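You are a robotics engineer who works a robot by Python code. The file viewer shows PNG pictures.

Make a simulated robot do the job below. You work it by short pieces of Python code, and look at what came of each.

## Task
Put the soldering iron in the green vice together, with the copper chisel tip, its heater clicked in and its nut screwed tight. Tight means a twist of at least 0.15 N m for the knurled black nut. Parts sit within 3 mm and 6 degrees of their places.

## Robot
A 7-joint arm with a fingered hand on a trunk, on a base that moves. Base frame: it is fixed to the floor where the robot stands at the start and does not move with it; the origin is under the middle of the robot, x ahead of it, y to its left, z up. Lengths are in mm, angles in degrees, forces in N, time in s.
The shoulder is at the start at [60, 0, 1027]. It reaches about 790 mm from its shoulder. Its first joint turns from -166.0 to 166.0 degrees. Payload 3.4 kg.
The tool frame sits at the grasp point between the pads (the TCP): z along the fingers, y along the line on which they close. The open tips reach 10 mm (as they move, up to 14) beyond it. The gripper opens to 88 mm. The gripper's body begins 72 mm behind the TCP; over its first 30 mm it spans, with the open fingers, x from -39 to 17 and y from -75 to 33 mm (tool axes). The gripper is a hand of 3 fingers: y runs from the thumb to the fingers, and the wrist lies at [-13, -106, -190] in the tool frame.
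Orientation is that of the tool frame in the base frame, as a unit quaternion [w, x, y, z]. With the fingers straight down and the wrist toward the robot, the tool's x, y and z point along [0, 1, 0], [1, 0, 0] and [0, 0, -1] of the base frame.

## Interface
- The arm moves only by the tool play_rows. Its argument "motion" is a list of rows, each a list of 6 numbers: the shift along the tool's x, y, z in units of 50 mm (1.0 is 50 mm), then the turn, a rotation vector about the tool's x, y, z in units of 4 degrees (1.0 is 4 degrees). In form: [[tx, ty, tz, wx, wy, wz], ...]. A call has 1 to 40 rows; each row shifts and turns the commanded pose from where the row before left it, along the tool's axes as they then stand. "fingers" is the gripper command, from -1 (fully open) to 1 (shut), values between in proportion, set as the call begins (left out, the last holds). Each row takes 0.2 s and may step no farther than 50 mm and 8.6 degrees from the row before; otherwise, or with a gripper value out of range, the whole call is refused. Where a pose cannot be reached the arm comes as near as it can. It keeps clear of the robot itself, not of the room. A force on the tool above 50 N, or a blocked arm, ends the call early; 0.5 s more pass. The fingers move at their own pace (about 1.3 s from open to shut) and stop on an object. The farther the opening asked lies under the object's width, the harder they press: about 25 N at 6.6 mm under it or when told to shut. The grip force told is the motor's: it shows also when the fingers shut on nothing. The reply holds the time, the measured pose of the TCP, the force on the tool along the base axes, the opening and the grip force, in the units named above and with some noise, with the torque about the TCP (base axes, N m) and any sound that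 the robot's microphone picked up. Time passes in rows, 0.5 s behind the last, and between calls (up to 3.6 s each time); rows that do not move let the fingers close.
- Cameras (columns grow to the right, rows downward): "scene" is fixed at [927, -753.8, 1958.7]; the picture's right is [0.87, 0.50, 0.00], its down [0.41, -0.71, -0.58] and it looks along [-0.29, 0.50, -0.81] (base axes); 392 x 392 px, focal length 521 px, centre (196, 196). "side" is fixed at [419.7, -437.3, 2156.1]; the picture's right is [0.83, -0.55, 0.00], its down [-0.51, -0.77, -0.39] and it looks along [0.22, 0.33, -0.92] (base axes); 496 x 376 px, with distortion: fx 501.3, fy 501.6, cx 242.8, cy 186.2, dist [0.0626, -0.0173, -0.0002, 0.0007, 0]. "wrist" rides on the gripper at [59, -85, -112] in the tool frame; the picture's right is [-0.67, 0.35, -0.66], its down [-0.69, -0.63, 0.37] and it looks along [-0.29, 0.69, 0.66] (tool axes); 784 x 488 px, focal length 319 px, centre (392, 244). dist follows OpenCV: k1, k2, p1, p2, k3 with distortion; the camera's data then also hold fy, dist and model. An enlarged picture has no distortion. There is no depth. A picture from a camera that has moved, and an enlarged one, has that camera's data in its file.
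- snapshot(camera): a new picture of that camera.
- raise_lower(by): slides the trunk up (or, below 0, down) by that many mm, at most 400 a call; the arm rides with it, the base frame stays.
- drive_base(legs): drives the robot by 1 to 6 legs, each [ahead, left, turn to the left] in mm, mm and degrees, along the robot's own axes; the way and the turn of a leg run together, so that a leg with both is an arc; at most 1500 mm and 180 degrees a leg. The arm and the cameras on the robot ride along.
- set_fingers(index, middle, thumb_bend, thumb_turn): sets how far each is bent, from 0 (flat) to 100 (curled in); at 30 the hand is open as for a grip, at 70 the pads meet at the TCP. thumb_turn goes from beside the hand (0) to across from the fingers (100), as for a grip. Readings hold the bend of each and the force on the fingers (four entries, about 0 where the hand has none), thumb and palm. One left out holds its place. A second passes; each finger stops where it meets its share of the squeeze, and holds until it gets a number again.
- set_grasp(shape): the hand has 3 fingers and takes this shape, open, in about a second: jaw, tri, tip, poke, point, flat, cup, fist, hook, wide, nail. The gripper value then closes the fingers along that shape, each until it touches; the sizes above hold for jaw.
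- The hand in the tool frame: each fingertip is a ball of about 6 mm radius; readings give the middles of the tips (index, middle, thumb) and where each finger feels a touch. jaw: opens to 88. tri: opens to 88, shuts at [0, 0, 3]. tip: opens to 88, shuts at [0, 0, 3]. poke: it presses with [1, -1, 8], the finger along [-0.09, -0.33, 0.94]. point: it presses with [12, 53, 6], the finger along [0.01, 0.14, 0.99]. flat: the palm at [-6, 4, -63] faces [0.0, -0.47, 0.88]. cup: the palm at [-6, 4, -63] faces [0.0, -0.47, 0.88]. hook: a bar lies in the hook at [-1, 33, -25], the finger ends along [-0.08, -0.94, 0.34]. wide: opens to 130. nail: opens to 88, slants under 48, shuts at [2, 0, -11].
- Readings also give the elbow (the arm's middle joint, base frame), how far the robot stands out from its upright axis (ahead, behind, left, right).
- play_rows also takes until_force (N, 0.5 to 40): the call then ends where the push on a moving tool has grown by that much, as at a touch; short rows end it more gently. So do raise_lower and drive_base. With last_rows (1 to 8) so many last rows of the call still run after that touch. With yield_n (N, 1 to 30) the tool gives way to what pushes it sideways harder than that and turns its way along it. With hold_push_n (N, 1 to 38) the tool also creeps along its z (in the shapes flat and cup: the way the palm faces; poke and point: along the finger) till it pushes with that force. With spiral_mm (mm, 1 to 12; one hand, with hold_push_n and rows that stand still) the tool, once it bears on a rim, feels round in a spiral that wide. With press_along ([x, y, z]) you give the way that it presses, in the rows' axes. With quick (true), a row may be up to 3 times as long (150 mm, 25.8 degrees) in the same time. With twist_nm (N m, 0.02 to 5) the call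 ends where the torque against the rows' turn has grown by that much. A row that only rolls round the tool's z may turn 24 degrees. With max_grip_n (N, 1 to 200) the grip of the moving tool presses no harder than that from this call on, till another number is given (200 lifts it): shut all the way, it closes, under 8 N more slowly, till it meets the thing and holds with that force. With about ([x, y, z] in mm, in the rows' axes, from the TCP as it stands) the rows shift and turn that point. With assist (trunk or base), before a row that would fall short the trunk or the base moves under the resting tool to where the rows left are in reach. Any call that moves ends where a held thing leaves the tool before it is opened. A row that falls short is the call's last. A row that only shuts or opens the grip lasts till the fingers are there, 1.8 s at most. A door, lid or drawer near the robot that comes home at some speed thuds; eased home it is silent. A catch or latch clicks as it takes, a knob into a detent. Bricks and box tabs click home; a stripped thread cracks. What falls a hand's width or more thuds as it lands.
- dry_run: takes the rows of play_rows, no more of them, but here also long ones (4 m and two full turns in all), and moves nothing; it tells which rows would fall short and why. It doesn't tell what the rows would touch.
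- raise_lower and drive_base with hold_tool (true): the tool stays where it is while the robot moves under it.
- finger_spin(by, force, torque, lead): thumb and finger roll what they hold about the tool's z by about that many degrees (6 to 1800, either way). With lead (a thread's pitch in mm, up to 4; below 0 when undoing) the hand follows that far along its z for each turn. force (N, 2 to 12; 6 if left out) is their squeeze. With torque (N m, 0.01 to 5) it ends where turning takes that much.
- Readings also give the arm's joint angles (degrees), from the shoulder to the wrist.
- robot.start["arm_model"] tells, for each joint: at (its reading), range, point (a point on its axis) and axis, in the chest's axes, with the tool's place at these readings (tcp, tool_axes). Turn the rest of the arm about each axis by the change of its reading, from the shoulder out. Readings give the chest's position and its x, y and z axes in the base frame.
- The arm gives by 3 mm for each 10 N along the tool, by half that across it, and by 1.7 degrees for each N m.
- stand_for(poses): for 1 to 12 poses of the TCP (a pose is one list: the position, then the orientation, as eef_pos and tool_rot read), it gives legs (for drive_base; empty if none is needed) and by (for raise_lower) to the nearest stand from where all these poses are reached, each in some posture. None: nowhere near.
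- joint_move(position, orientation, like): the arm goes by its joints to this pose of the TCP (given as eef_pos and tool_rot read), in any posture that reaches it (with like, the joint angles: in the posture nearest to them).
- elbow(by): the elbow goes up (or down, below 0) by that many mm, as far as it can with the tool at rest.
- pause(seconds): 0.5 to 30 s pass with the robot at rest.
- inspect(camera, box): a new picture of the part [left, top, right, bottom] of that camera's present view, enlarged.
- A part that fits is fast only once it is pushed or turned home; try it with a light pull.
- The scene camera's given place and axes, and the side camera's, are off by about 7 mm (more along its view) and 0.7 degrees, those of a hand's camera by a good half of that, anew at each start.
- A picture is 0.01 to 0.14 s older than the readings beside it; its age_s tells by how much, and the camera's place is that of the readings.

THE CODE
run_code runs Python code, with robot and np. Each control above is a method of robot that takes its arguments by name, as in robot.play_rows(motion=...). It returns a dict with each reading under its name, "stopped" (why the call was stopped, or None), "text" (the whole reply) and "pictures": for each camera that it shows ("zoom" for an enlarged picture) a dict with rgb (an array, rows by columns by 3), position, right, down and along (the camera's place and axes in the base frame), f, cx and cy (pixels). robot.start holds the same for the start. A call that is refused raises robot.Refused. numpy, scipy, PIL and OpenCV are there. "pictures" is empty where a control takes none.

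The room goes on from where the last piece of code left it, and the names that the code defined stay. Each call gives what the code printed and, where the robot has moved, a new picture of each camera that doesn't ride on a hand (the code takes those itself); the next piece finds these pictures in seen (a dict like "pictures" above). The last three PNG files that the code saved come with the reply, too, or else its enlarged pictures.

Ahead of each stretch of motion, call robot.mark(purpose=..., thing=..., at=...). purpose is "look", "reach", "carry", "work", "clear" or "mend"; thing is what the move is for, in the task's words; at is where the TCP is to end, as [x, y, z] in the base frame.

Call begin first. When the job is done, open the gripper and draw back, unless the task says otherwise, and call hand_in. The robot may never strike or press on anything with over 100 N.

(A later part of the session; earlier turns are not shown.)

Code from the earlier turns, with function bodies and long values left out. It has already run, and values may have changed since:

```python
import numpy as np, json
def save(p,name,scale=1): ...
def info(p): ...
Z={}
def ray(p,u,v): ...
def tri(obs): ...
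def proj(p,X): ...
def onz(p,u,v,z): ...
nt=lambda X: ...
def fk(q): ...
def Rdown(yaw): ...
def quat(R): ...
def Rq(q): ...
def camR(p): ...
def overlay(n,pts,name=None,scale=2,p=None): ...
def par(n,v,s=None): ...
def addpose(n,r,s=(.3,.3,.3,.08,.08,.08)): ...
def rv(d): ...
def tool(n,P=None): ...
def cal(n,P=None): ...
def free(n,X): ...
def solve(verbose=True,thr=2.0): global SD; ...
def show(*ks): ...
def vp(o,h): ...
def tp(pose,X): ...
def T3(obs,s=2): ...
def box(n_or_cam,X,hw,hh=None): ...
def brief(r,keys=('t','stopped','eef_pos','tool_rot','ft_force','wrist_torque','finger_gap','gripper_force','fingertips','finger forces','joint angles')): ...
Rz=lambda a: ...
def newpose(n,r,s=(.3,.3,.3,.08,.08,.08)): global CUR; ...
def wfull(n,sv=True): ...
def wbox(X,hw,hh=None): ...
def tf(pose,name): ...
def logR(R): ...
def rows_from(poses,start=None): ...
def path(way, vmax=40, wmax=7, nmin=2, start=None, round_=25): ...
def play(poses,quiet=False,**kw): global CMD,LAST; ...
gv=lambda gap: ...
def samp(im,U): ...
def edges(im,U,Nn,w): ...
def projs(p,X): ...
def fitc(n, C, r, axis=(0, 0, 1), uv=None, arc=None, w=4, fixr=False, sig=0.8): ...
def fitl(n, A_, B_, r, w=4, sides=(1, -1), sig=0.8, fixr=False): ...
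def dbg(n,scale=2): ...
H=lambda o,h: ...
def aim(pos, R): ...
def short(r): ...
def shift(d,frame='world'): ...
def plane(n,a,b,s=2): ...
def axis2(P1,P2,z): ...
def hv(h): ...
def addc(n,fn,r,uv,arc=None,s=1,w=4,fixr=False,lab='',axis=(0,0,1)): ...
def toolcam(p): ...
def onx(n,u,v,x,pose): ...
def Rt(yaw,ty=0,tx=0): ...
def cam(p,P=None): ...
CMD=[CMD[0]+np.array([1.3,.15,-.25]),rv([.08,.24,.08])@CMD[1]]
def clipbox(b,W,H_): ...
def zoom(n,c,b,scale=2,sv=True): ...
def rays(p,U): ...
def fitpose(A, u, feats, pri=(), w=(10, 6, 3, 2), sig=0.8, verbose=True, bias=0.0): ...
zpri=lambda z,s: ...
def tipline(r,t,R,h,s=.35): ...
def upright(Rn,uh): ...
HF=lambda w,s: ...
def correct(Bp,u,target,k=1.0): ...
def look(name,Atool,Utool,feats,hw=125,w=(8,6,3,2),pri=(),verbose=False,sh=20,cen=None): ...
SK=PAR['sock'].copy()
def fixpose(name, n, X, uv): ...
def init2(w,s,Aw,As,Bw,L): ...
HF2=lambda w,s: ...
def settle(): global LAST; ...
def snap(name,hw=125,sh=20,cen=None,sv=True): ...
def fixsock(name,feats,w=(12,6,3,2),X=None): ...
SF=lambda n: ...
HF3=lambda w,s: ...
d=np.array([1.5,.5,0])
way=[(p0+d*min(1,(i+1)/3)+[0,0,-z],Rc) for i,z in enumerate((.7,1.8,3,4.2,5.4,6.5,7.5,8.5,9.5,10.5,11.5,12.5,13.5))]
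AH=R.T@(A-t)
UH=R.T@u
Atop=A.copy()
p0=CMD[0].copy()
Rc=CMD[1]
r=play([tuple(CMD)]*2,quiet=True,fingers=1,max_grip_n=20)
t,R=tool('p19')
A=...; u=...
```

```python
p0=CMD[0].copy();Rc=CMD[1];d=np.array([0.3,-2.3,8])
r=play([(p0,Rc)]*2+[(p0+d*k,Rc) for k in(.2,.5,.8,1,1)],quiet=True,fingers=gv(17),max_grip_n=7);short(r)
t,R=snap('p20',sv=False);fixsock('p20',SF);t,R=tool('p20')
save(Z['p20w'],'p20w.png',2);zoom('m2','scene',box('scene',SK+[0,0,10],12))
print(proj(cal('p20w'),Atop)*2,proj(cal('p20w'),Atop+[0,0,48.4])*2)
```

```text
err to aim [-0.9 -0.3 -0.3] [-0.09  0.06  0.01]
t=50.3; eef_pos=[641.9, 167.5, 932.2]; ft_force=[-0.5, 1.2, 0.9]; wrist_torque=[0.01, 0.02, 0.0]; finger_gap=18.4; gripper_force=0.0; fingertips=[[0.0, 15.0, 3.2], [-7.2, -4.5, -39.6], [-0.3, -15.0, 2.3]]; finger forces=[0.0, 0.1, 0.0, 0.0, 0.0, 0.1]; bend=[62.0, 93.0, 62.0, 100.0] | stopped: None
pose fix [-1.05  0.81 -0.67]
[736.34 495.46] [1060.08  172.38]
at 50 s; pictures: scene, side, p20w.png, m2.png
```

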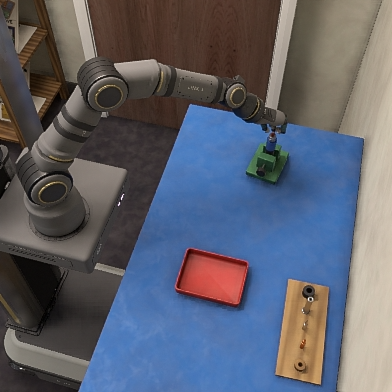

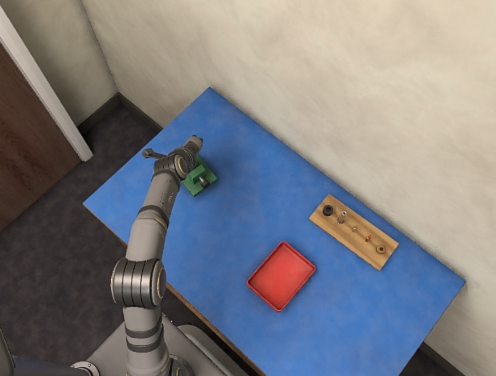

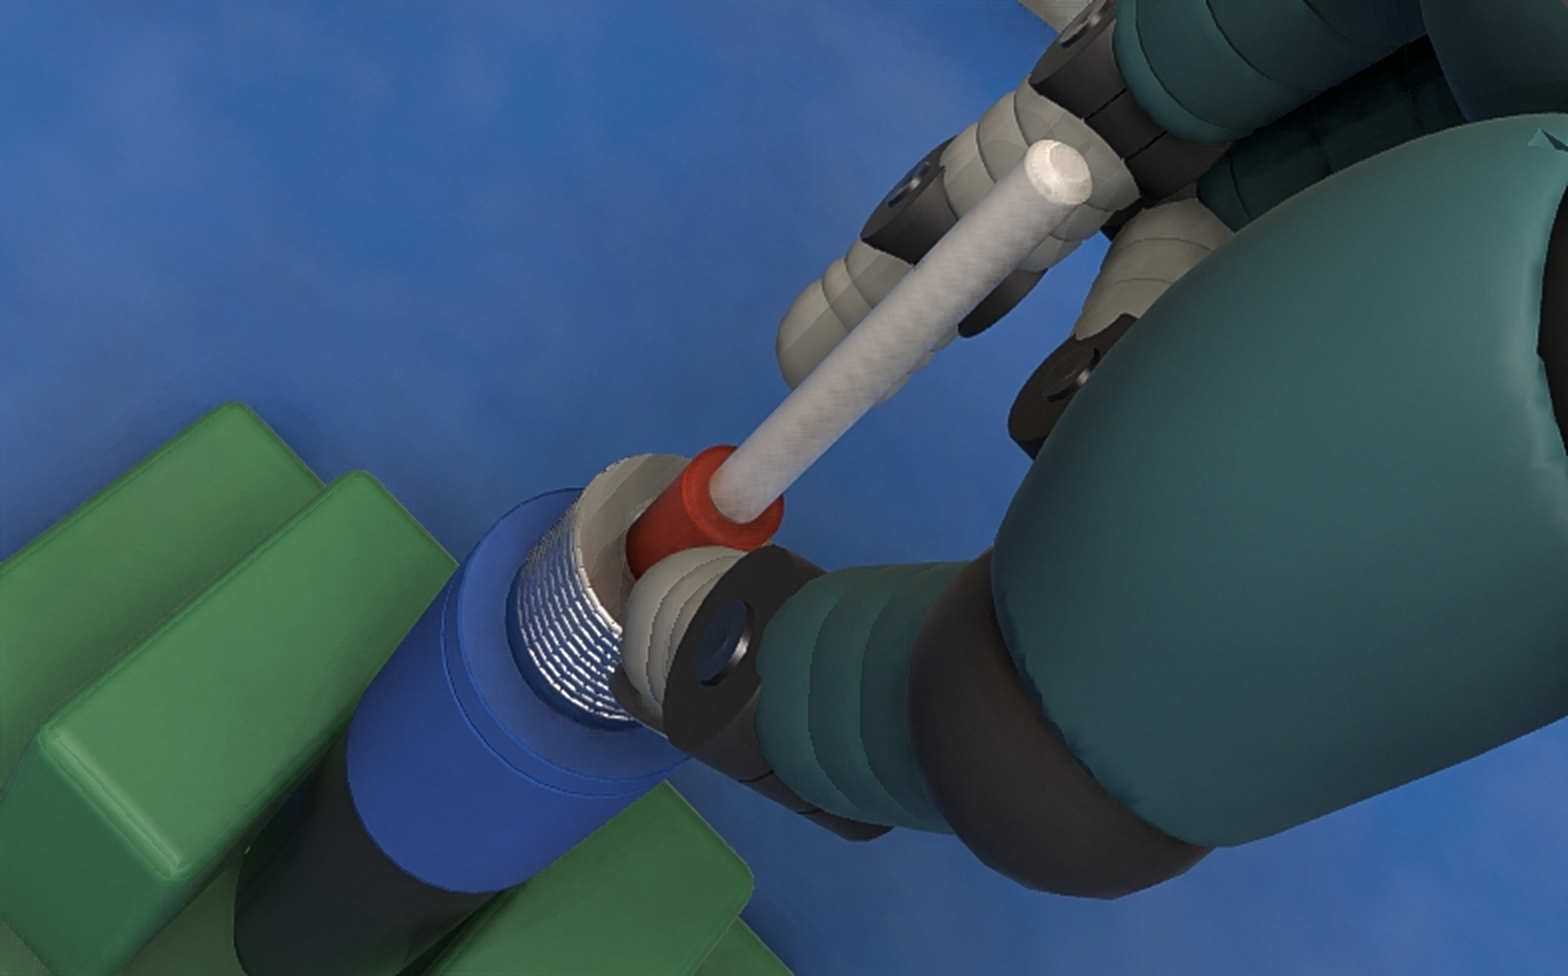

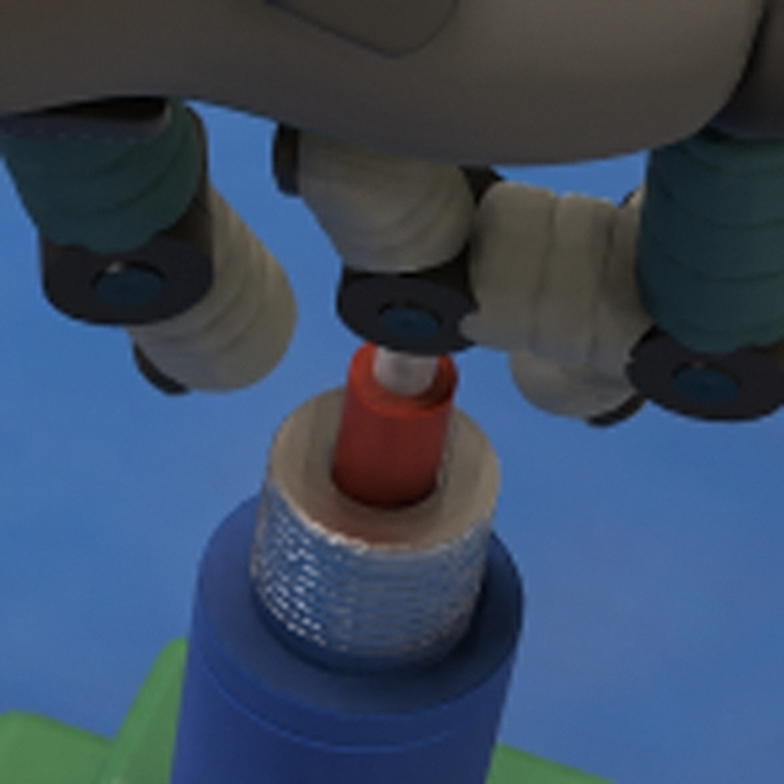

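```python
A0,u0=init2('p20w','m2',(738,494),(404,377),(1061,170),48.4);print(A0,u0)
HF4=lambda w:[('cyl',w,8,44,2.5,(1,-1)),('cyl',w,-10,-3,4.5,(1,)),('cir',w,47.7,2.5,[(250,20)]),('cir',w,-.4,4.5,[(215,260),(10,45)]),('cir',w,0,2.5,[(70,200)])]
A,u=fitpose(A0,u0,HF4('p20w')+[('cyl','m2',-9,-2,4.45,(1,-1))],w=(5,4,3,2));print(A,u,'in tool',R.T@(A-t),R.T@u,'plug top-socket',A-SK)
pl=(t+R@[0,0,2.8]);print('axis at tips',R.T@(A+u*((pl-A)@u)-t),'tips above shoulder',(pl-A)@u)
dbg('p20w');dbg('m2')
```

```text
[641.35 170.38 922.96] [0.01 0.   1.  ]
    ('cyl', 'p20w', 8, 44) 1 med -0.11 mad 0.13
    ('cyl', 'p20w', 8, 44) -1 med -0.11 mad 0.33
    ('cyl', 'p20w', -10, -3) 1 med -0.12 mad 0.15
    ('cir', 'p20w', 47.7, 2.5) 0 med -0.07 mad 0.32
    ('cir', 'p20w', -0.4, 4.5) 0 med -0.08 mad 0.16
    ('cir', 'p20w', 0, 2.5) 0 med -0.01 mad 0.08
    ('cyl', 'm2', -9, -2) 1 med -0.08 mad 0.24
    ('cyl', 'm2', -9, -2) -1 med -0.01 mad 0.20
   sd [0.05 0.03 0.1  0.07 0.14]
[641.26 170.54 923.21] [0.02 0.   1.  ] in tool [-0.33  0.54  8.6 ] [ 0.26  0.09 -0.96] plug top-socket [ 0.27  0.14 11.48]
axis at tips [1.11 1.06 3.2 ] tips above shoulder 5.609330820727833
at 50 s; pictures: p20w_f.png, m2_f.png
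```

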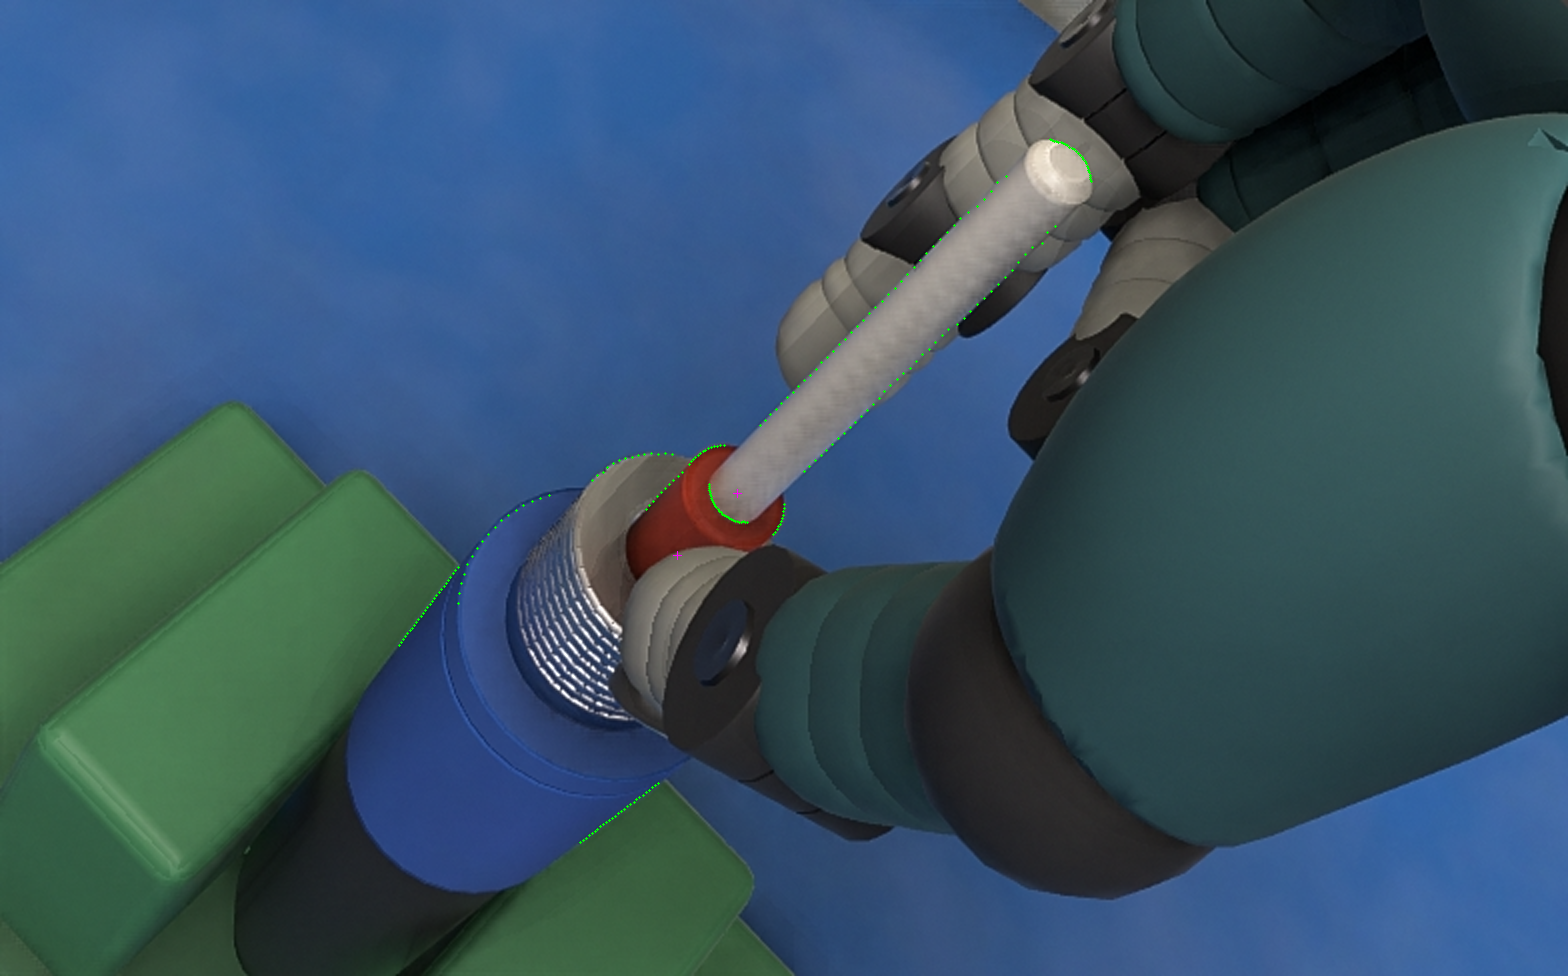

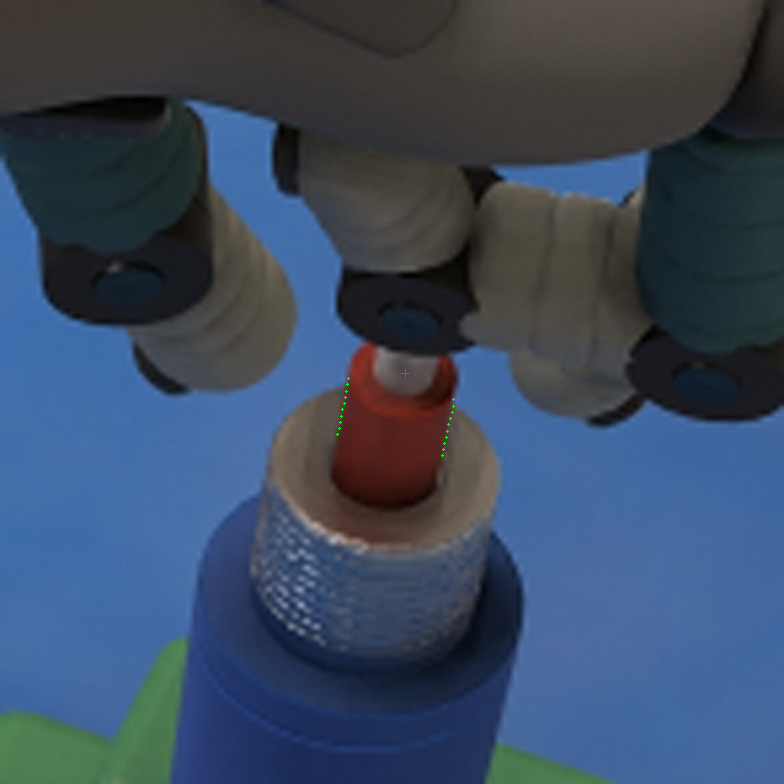

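```python
Atop=A.copy()
d=CMD[1]@np.array([.6,1.5,0]);d[2]=0
p0=CMD[0].copy();Rc=CMD[1]
r=play([(p0+d*k,Rc) for k in(.5,1,1,1,1,1)],quiet=True,fingers=1,max_grip_n=7);short(r)
zoom('m3','scene',box('scene',SK+[0,0,10],12))
ok=r['finger forces'][0]>1 and r['finger forces'][4]>1
if ok:
    p0=CMD[0].copy()
    r=play([(p0+[0,0,-z],Rc) for z in np.arange(1,13.1,1.0)],quiet=True,until_force=18);short(r)
t,R=snap('p21',sv=False);save(Z['p21w'],'p21w.png',2);zoom('m2','scene',box('scene',SK+[0,0,10],12))
```

```text
err to aim [-0.8  -1.24 -0.8 ] [-0.2   0.14 -0.07]
t=52.8; eef_pos=[643.2, 167.6, 931.7]; ft_force=[0.7, -0.4, -0.6]; wrist_torque=[-0.02, -0.01, -0.02]; finger_gap=0.5; gripper_force=3.5; fingertips=[[1.1, 6.3, 4.0], [-6.6, -2.6, -45.3], [0.0, -8.4, 2.1]]; finger forces=[2.9, 0.0, 0.1, 0.0, 2.5, 0.0]; bend=[68.0, 98.0, 68.0, 100.0] | stopped: None
   > mean force: [0.63, -0.22, -0.03]
   > touch: [[1.4, 1.9, 3.7], -, [0.4, -2.7, 3.7]]
  err to aim [-1.1  -1.14  7.8 ] [ 0.33 -0.09 -0.11]
t=55.5; eef_pos=[642.9, 167.7, 927.3]; ft_force=[0.6, -3.0, 14.0]; wrist_torque=[0.0, 0.04, -0.02]; finger_gap=0.5; gripper_force=6.7; fingertips=[[2.3, 4.6, 4.0], [-7.7, -2.4, -49.3], [0.5, -7.2, 2.1]]; finger forces=[9.2, 0.0, 0.0, 0.0, 10.4, 0.0]; bend=[69.0, 100.0, 69.0, 100.0] | stopped: None
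   > touch: [[1.7, 2.7, 4.4], -, [1.2, -3.9, 3.6]]
   > heard: snap
at 56 s; pictures: scene, side, m3.png, p21w.png, m2.png
```

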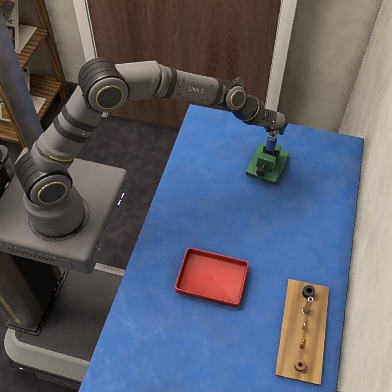

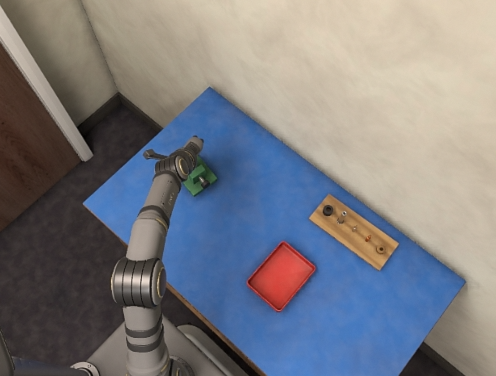

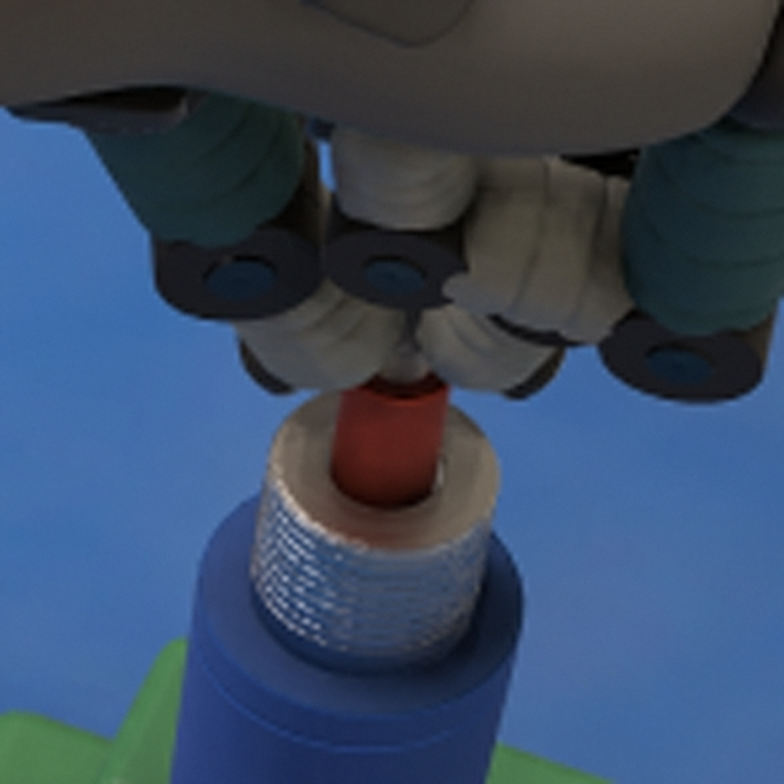

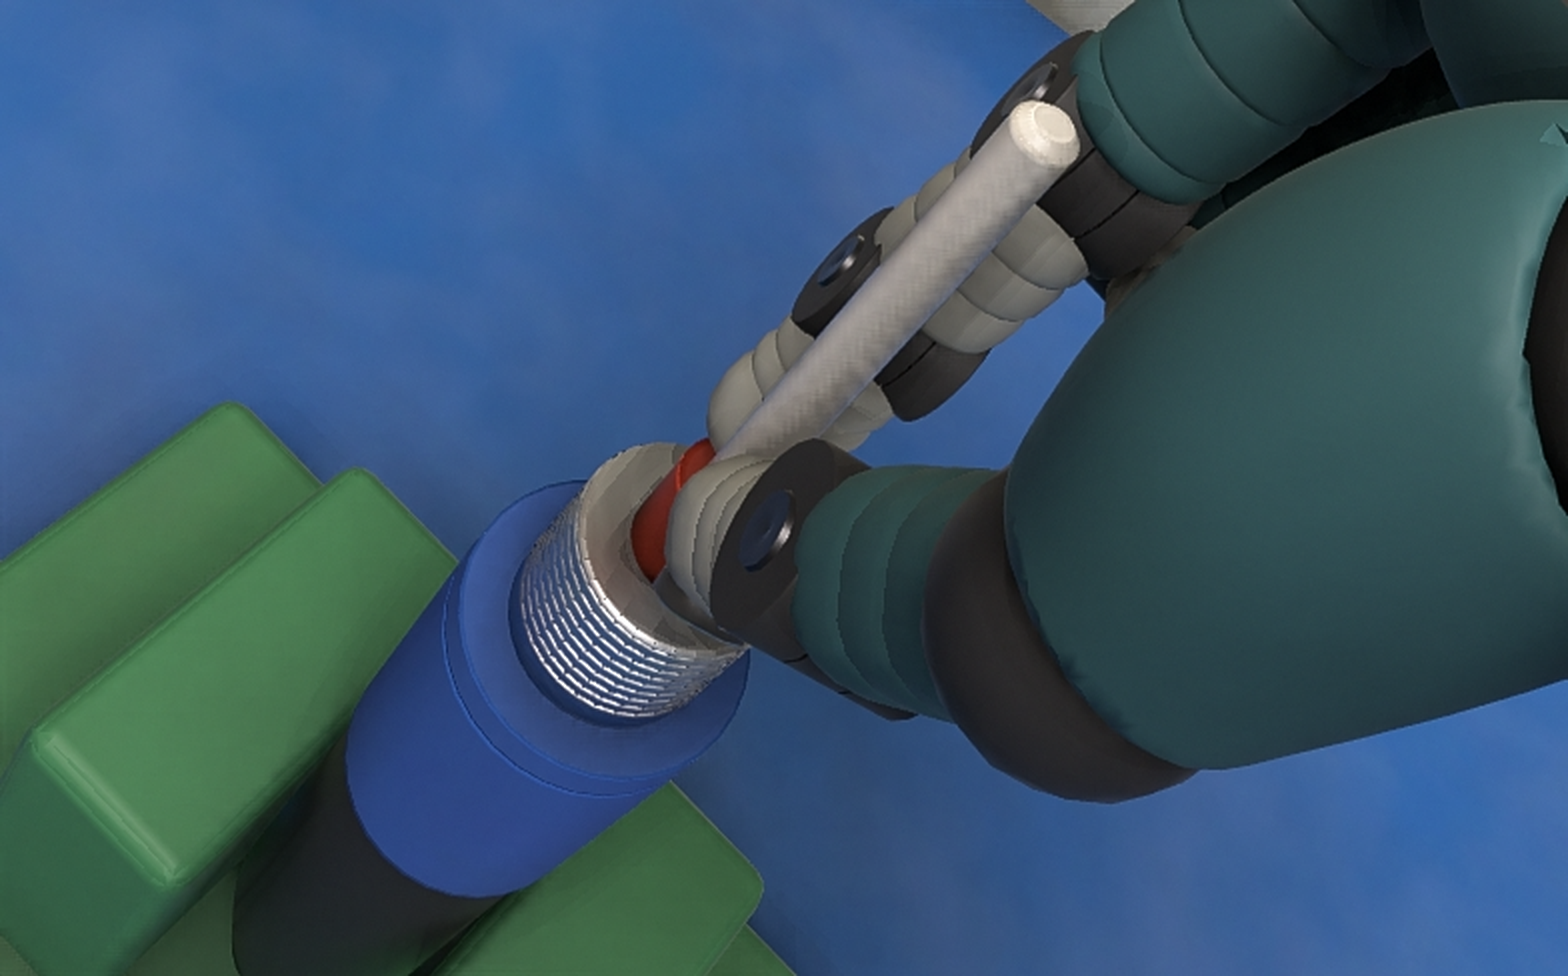

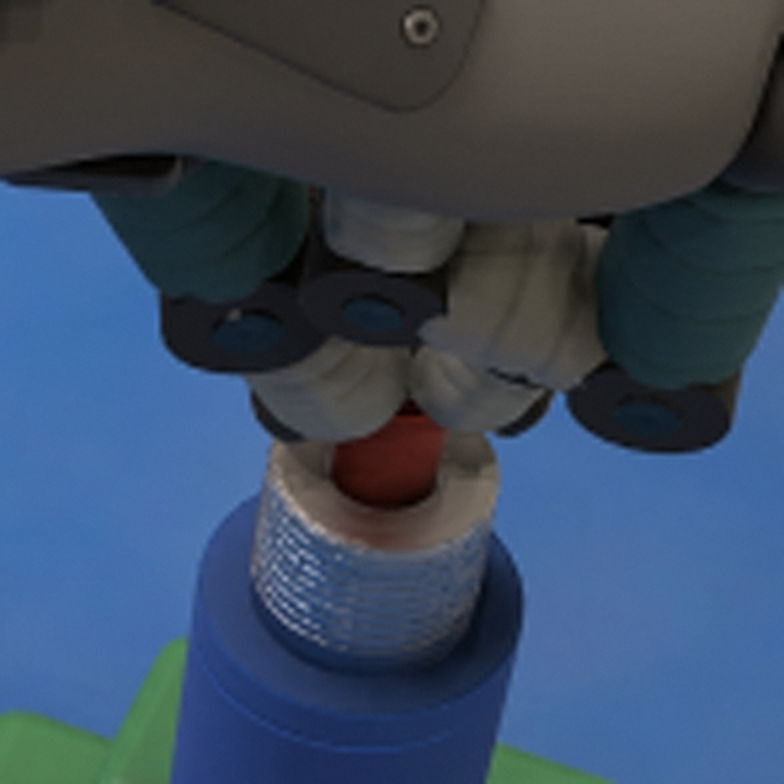

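```python
p0=CMD[0].copy();Rc=CMD[1]
r=play([(p0+[0,0,z],Rc) for z in(2.5,5,7,8.5)],quiet=True);short(r)
p0=CMD[0].copy()
r=play([(p0+[0,0,z],Rc) for z in(1,2,3,4,5,5,5)],quiet=True,until_force=4);short(r)
t,R=snap('p22',sv=False);fixsock('p22',SF);t,R=tool('p22');zoom('m2','scene',box('scene',SK+[0,0,10],12))
save(Z['p22w'],'p22w.png',2);print(proj(cal('p22w'),Atop)*2,proj(cal('p22w'),Atop+[0,0,48.4])*2)
```

```text
err to aim [-1.4  -1.44  0.4 ] [-0.1   0.08 -0.08]
t=56.8; eef_pos=[642.6, 167.4, 928.4]; ft_force=[0.0, -3.0, 3.2]; wrist_torque=[0.02, -0.01, 0.0]; finger_gap=0.4; gripper_force=7.1; fingertips=[[2.3, 4.6, 4.0], [-7.7, -2.4, -49.3], [0.5, -7.2, 2.1]]; finger forces=[5.9, 0.0, 0.0, 0.0, 7.3, 0.1]; bend=[69.0, 100.0, 69.0, 100.0] | stopped: None
   > touch: [[1.2, 0.9, 3.2], -, [1.6, -3.3, 2.8]]
  err to aim [-0.6  -1.54 -3.3 ] [-0.29  0.21 -0.06]
t=58.4; eef_pos=[643.4, 167.3, 929.7]; ft_force=[0.7, -2.3, -0.5]; wrist_torque=[-0.02, -0.05, 0.02]; finger_gap=0.2; gripper_force=6.8; fingertips=[[2.3, 4.6, 4.0], [-7.7, -2.4, -49.3], [0.5, -7.2, 2.1]]; finger forces=[6.1, 0.0, 0.1, 0.0, 6.1, 0.0]; bend=[69.0, 100.0, 69.0, 100.0] | stopped: None
   > mean force: [1.06, -2.07, -0.1]
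   > touch: [[2.5, 1.1, 3.6], -, [1.5, -3.1, 3.0]]
pose fix [-0.19  1.33 -0.06]
[731.75 501.62] [1061.01  176.92]
at 58 s; pictures: scene, side, m2.png, p22w.png
```

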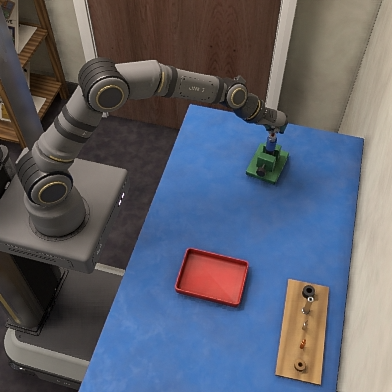

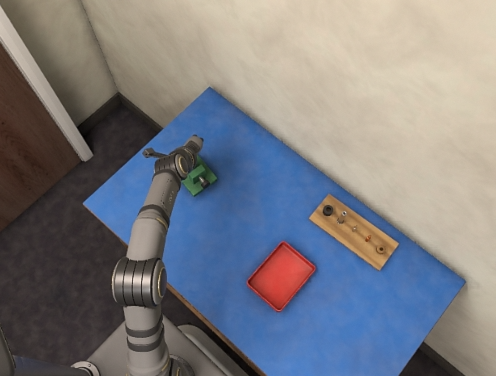

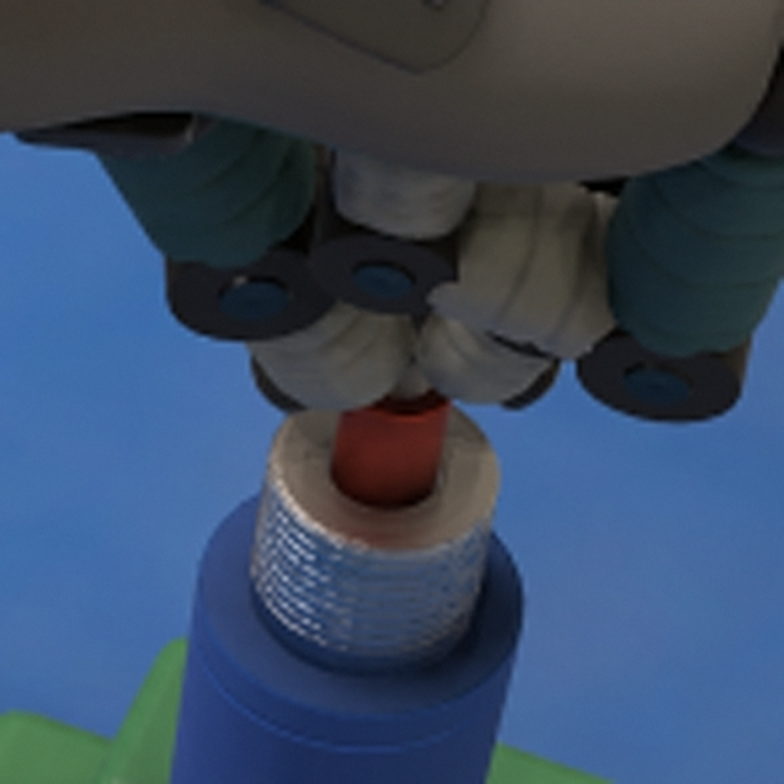

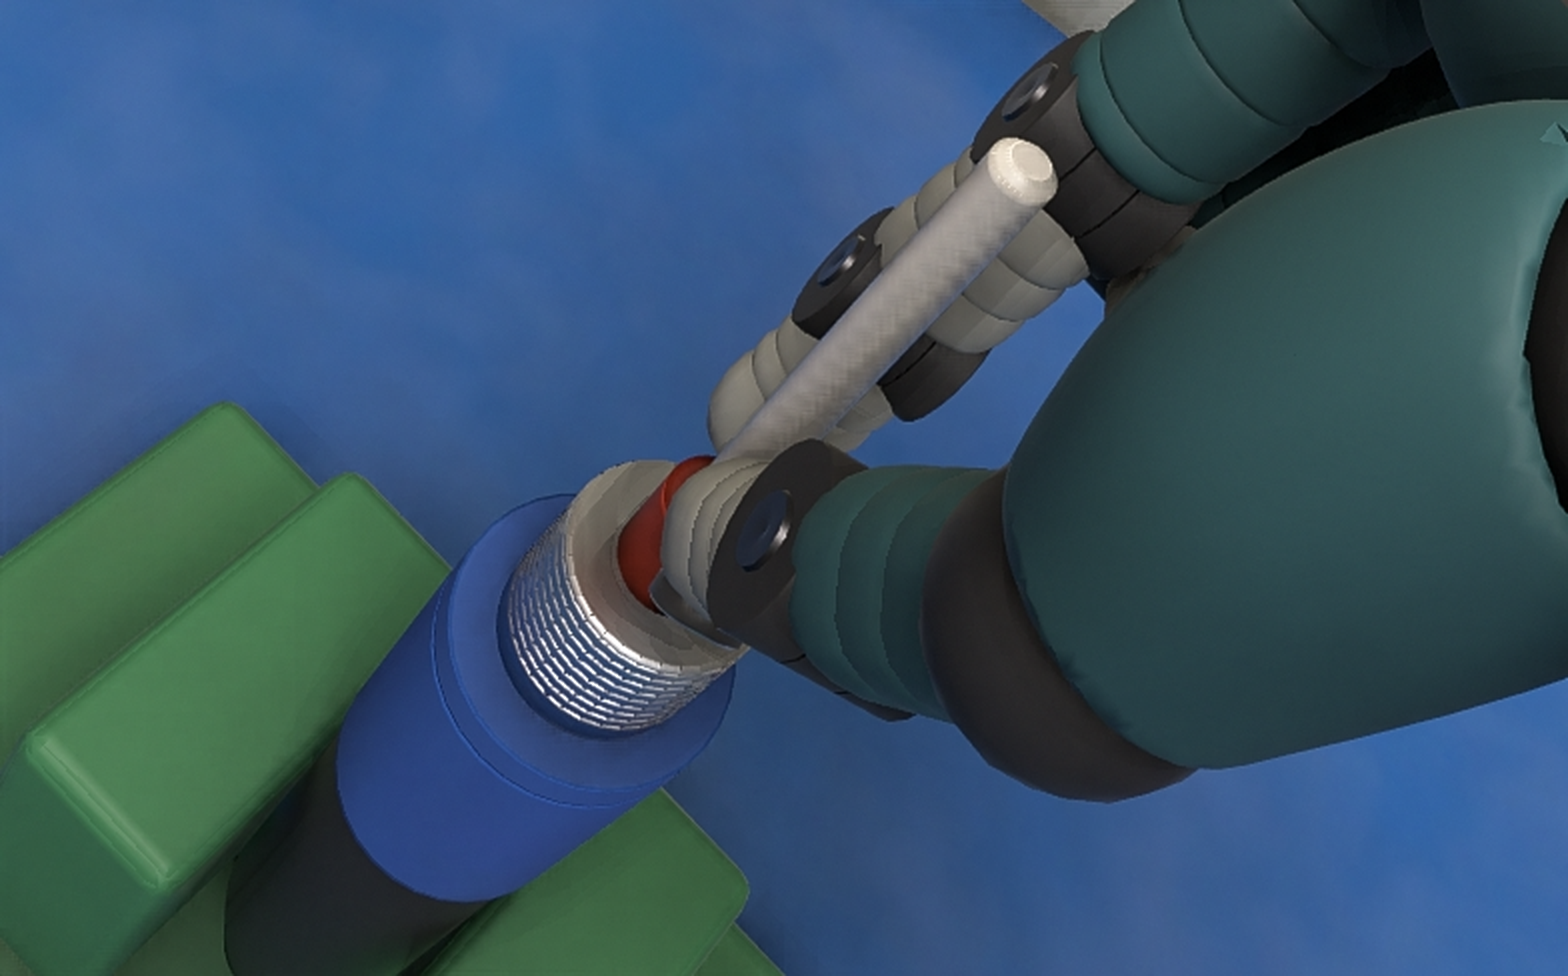

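```python
p0=CMD[0].copy()
r=play([(p0+[0,0,z],Rc) for z in(1.2,2.4,3.6,4.8,4.8,4.8)],quiet=True,until_force=4);short(r)
t,R=snap('p23',sv=False);fixsock('p23',SF);t,R=tool('p23');zoom('m2','scene',box('scene',SK+[0,0,10],12))
A,u=fitpose(Atop-[0,0,1.5],np.array([0,0,1.]),[('cyl','p23w',14,44,2.5,(1,-1)),('cir','p23w',47.7,2.5,[(250,20)]),('cyl','m2',-7,-2,4.45,(1,-1))],w=(16,8,3,2),pri=[lambda a,u:(a-20*u-SK)[:2]/.1],verbose=False);print(u,'plug top-socket',A-SK);dbg('p23w')
```

```text
err to aim [-1.3  -0.14 -1.7 ] [-0.36  0.09  0.08]
t=59.8; eef_pos=[642.7, 168.7, 936.1]; ft_force=[0.1, -1.9, -3.7]; wrist_torque=[0.0, 0.0, 0.02]; finger_gap=0.1; gripper_force=7.0; fingertips=[[2.3, 4.6, 4.0], [-7.7, -2.4, -49.3], [0.5, -7.2, 2.1]]; finger forces=[5.8, 0.0, 0.0, 0.0, 6.7, 0.0]; bend=[69.0, 100.0, 69.0, 100.0] | stopped: None
   > mean force: [0.23, -2.28, -2.94]
   > touch: [[1.6, 0.5, 3.2], -, [1.6, -3.0, 3.0]]
   > heard: pop
pose fix [-0.35  1.05 -0.19]
[-0.33  0.03  0.95] plug top-socket [-4.93 -2.6  32.75]
at 60 s; pictures: scene, side, m2.png, p23w_f.png
```

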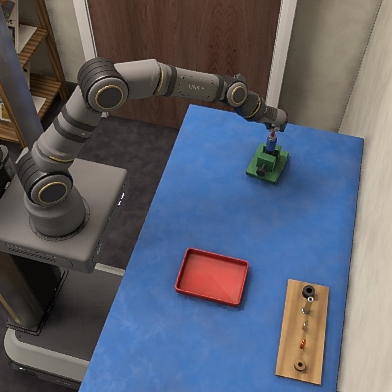

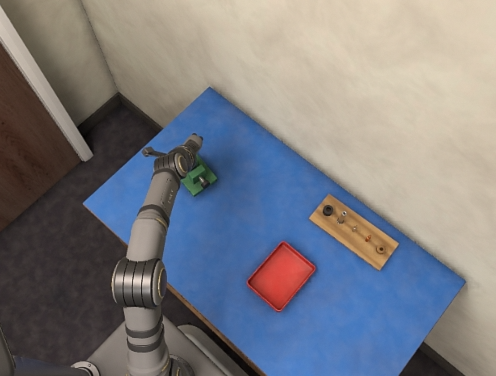

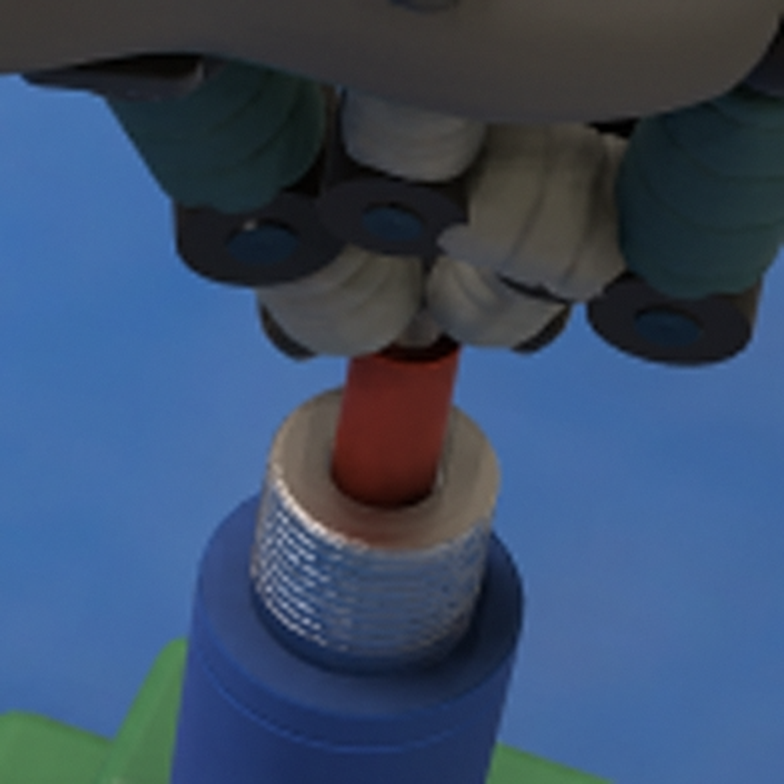

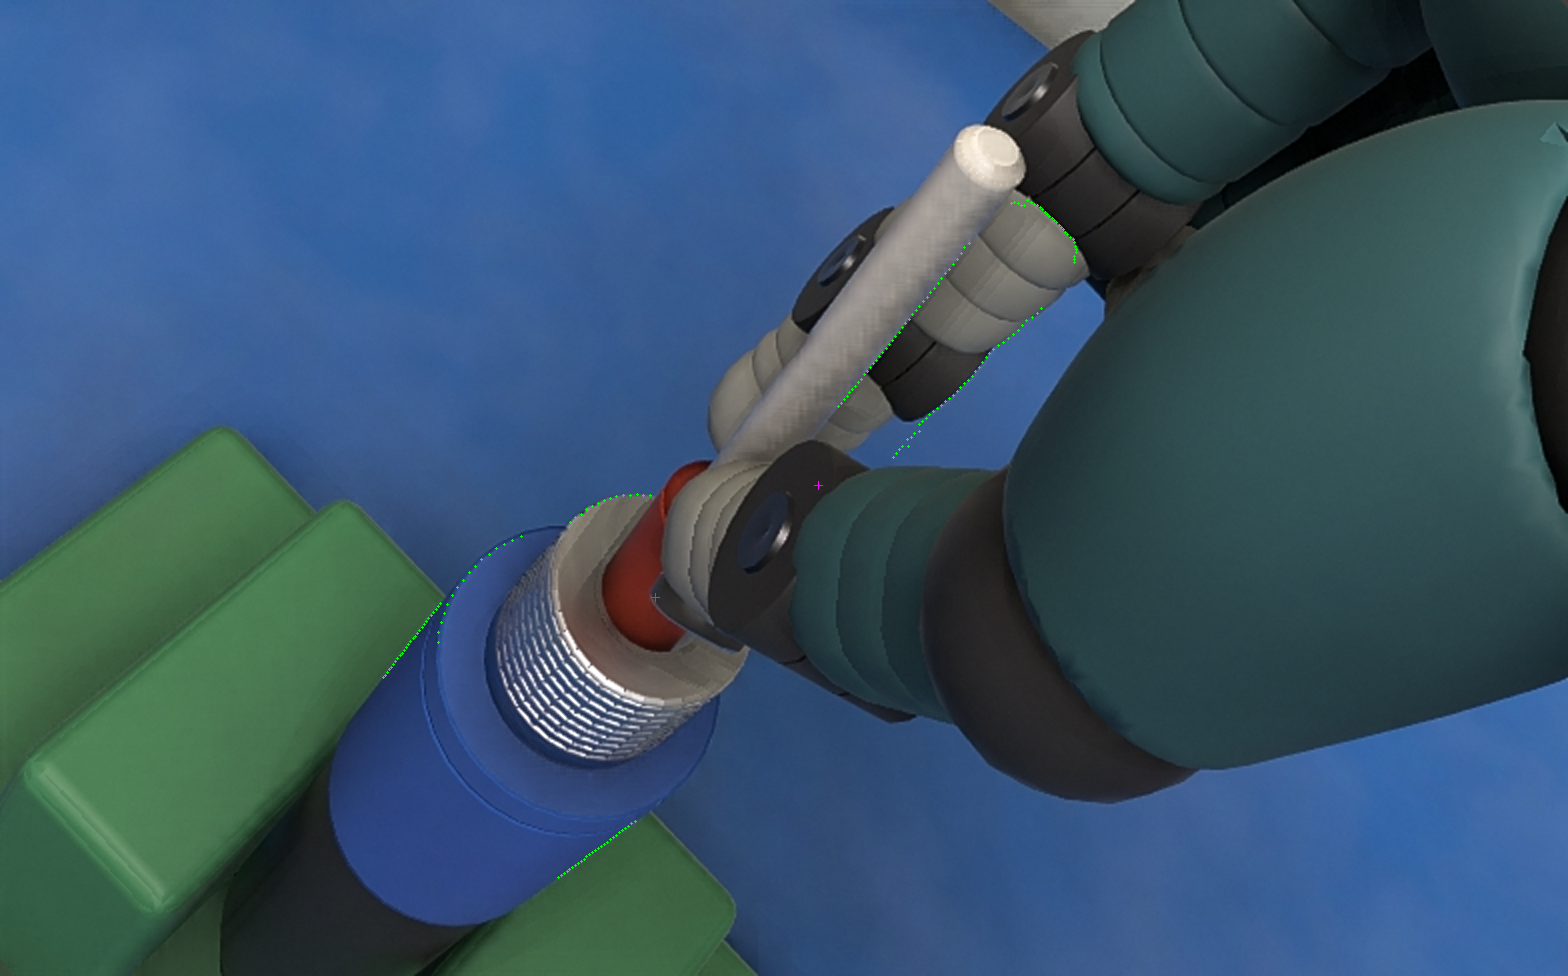

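```python
robot.mark(purpose='mend',thing='heater',at=[643,168,927])
p0=CMD[0].copy();print(p0)
zs=list(np.arange(2,11,2.0))+list(np.arange(11.5,21,1.2))
r=play([(p0+[0,0,-z],Rc) for z in zs],quiet=True,until_force=22);short(r)
zoom('m2','scene',box('scene',SK+[0,0,10],12))
```

```text
[644.   168.84 937.8 ]
  err to aim [-0.4  -1.24  8.8 ] [ 0.34 -0.1  -0.02]
t=62.6; eef_pos=[643.6, 167.6, 926.7]; ft_force=[-0.6, -5.3, 14.1]; wrist_torque=[0.05, 0.05, 0.01]; finger_gap=1.8; gripper_force=7.1; fingertips=[[2.3, 4.3, 2.6], [-7.7, -2.4, -49.3], [1.7, -6.7, 2.0]]; finger forces=[9.2, 0.0, 0.0, 0.1, 14.1, 0.0]; bend=[70.0, 100.0, 68.0, 100.0] | stopped: None
   > touch: [[1.7, 1.7, 4.6], -, [2.4, -4.8, 3.4]]
   > heard: snap
at 63 s; pictures: scene, side, m2.png
```

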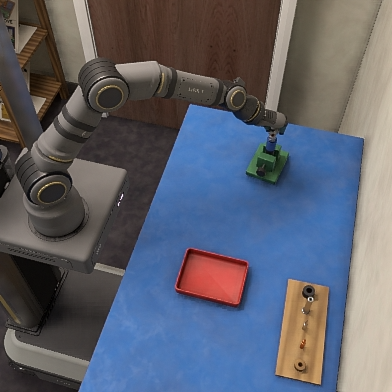

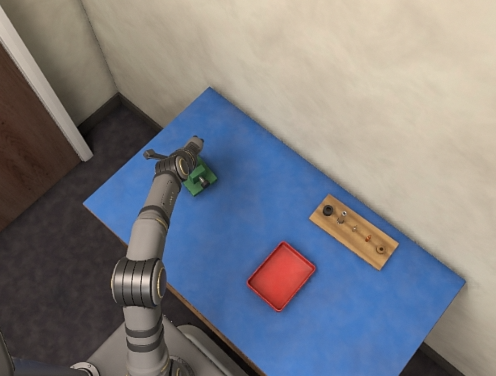

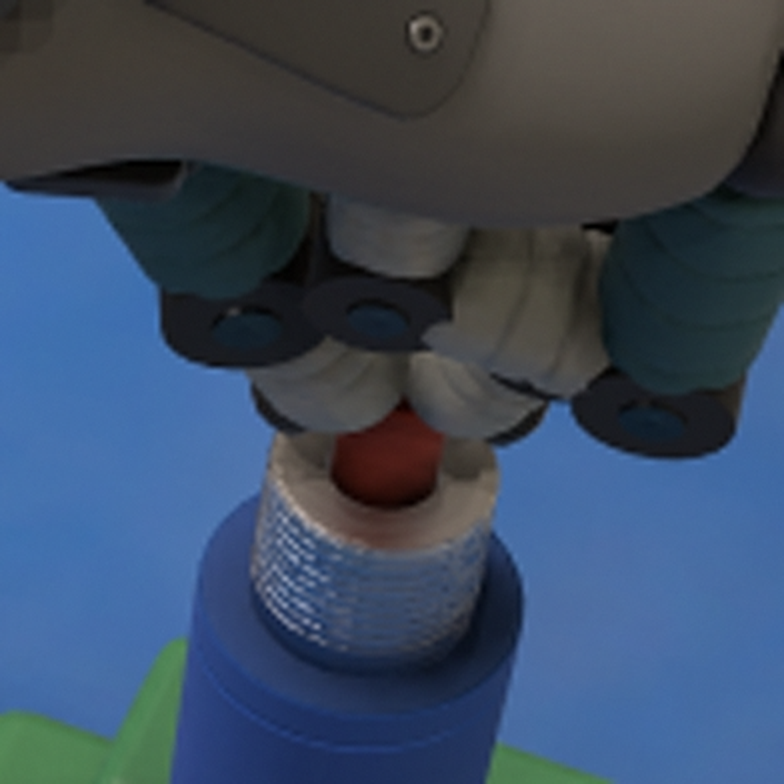

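```python
robot.mark(purpose='work',thing='heater',at=[643,168,933])
p0=CMD[0].copy()
r=play([(p0+[0,0,z],Rc) for z in(2.5,5,7.5,9.5,10.5)],quiet=True,max_grip_n=1.3);short(r)
for k in range(3):
    p0=CMD[0].copy()
    r=play([(p0+[0,0,z],Rc) for z in(.8,1.6,2.4,2.4,2.4)],quiet=True,until_force=2.5);short(r)
    if r['stopped'] or 'heard' in r['text'] or r['mean force'][2]<-1.3: break
zoom('m2','scene',box('scene',SK+[0,0,10],12))
```

```text
err to aim [-0.9   0.36  0.3 ] [-0.17 -0.02 -0.1 ]
t=64.2; eef_pos=[643.1, 169.2, 928.7]; ft_force=[0.8, -1.1, 2.2]; wrist_torque=[0.01, 0.0, -0.03]; finger_gap=0.1; gripper_force=1.8; fingertips=[[1.8, 5.7, 3.4], [-6.5, -3.5, -43.4], [0.5, -7.2, 2.8]]; finger forces=[1.4, 0.1, 0.0, 0.1, 2.7, 0.0]; bend=[68.0, 95.0, 69.0, 100.0] | stopped: None
   > touch: [[0.8, 1.6, 4.3], -, [1.2, -3.5, 3.8]]
  err to aim [-1.3  -0.14 -1.2 ] [-0.26  0.03  0.07]
t=65.6; eef_pos=[642.7, 168.7, 929.6]; ft_force=[0.6, -1.4, -0.4]; wrist_torque=[0.01, -0.04, -0.01]; finger_gap=0.0; gripper_force=1.4; fingertips=[[1.8, 5.7, 3.4], [-7.1, -3.0, -41.7], [0.5, -7.2, 2.8]]; finger forces=[1.4, 0.0, 0.1, 0.0, 1.9, 0.0]; bend=[67.0, 95.0, 70.0, 100.0] | stopped: None
   > mean force: [-0.06, -1.72, -0.19]
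   > touch: [[1.1, 1.0, 4.5], -, [1.1, -3.9, 3.7]]
  err to aim [-0.4  -0.04 -0.1 ] [-0.26  0.03  0.07]
t=66.8; eef_pos=[643.6, 168.8, 933.1]; ft_force=[-0.7, -1.5, -2.0]; wrist_torque=[0.01, -0.01, 0.01]; finger_gap=0.0; gripper_force=1.5; fingertips=[[1.8, 5.7, 3.4], [-7.1, -3.0, -41.7], [-0.5, -9.5, 2.1]]; finger forces=[1.2, 0.0, 0.0, 0.0, 1.7, 0.0]; bend=[67.0, 95.0, 70.0, 100.0] | stopped: None
   > mean force: [-0.15, -1.06, -1.69]
   > touch: [[0.2, 0.9, 4.3], -, [2.0, -4.2, 3.4]]
at 67 s; pictures: scene, side, m2.png
```

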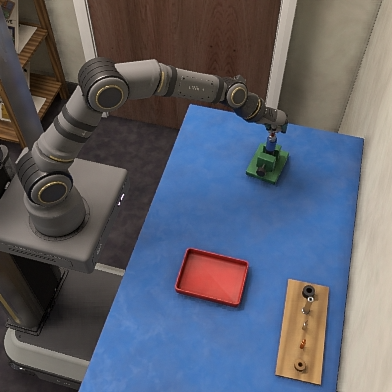

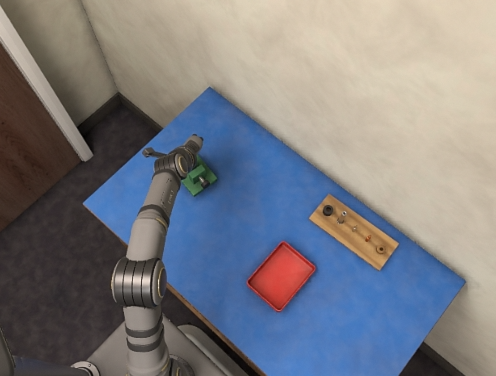

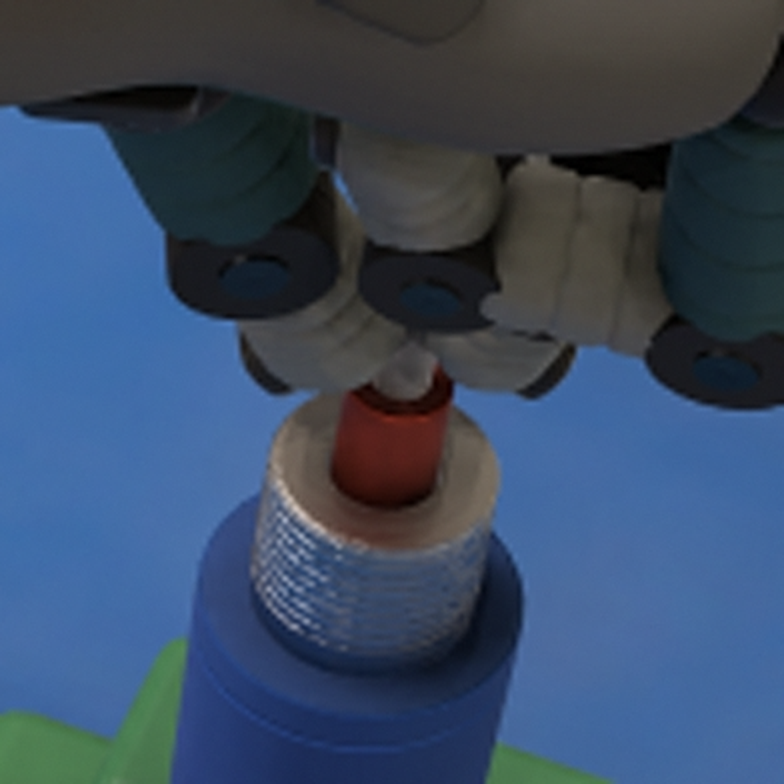

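```python
robot.mark(purpose='clear',thing='heater',at=[643,168,1000])
p0=CMD[0].copy();Rc=CMD[1]
RC=Rt(-15,17);CU=H('cu2',22);g=CU-RC@[0.3,-.8,2.8];print(g)
up=(p0+[0,0,62],Rc)
way1=[(p0,Rc)]*2+path([up,(p0+[70,-110,62],Rt(8,17))],vmax=30,round_=15)
pre=g+[0,0,42]
full=[(p0,Rc)]*2+path([up,(np.array([830,-140,985]),Rt(0,17)),(pre+[-12,8,30],RC),(pre,RC)],vmax=36,round_=16)
print(len(full));print(np.array([p for p,_ in full[:9]]))
k=next(i for i,(p,_) in enumerate(full) if p[2]>990)+1
r=play(full[:k],quiet=True,fingers=gv(24),max_grip_n=4) if False else None
d=robot.dry_run(motion=rows_from(full+path([(g,RC)],start=full[-1])));print(d['text'])
```

```text
[ 939.77 -277.47  812.89]
27
[[644.   168.84 933.2 ]
 [644.   168.84 933.2 ]
 [644.   168.84 935.96]
 [644.   168.84 944.24]
 [644.   168.84 958.03]
 [644.   168.84 977.34]
 [648.34 161.65 993.53]
 [663.25 136.89 994.14]
 [680.94 107.51 993.17]]
every row is in reach
fingertips at the last pose, as now bent (base frame): [[946.0, -277.0, 810.0], [932.0, -294.0, 852.0], [931.0, -274.0, 811.0]]
at 67 s; pictures: scene, side
```

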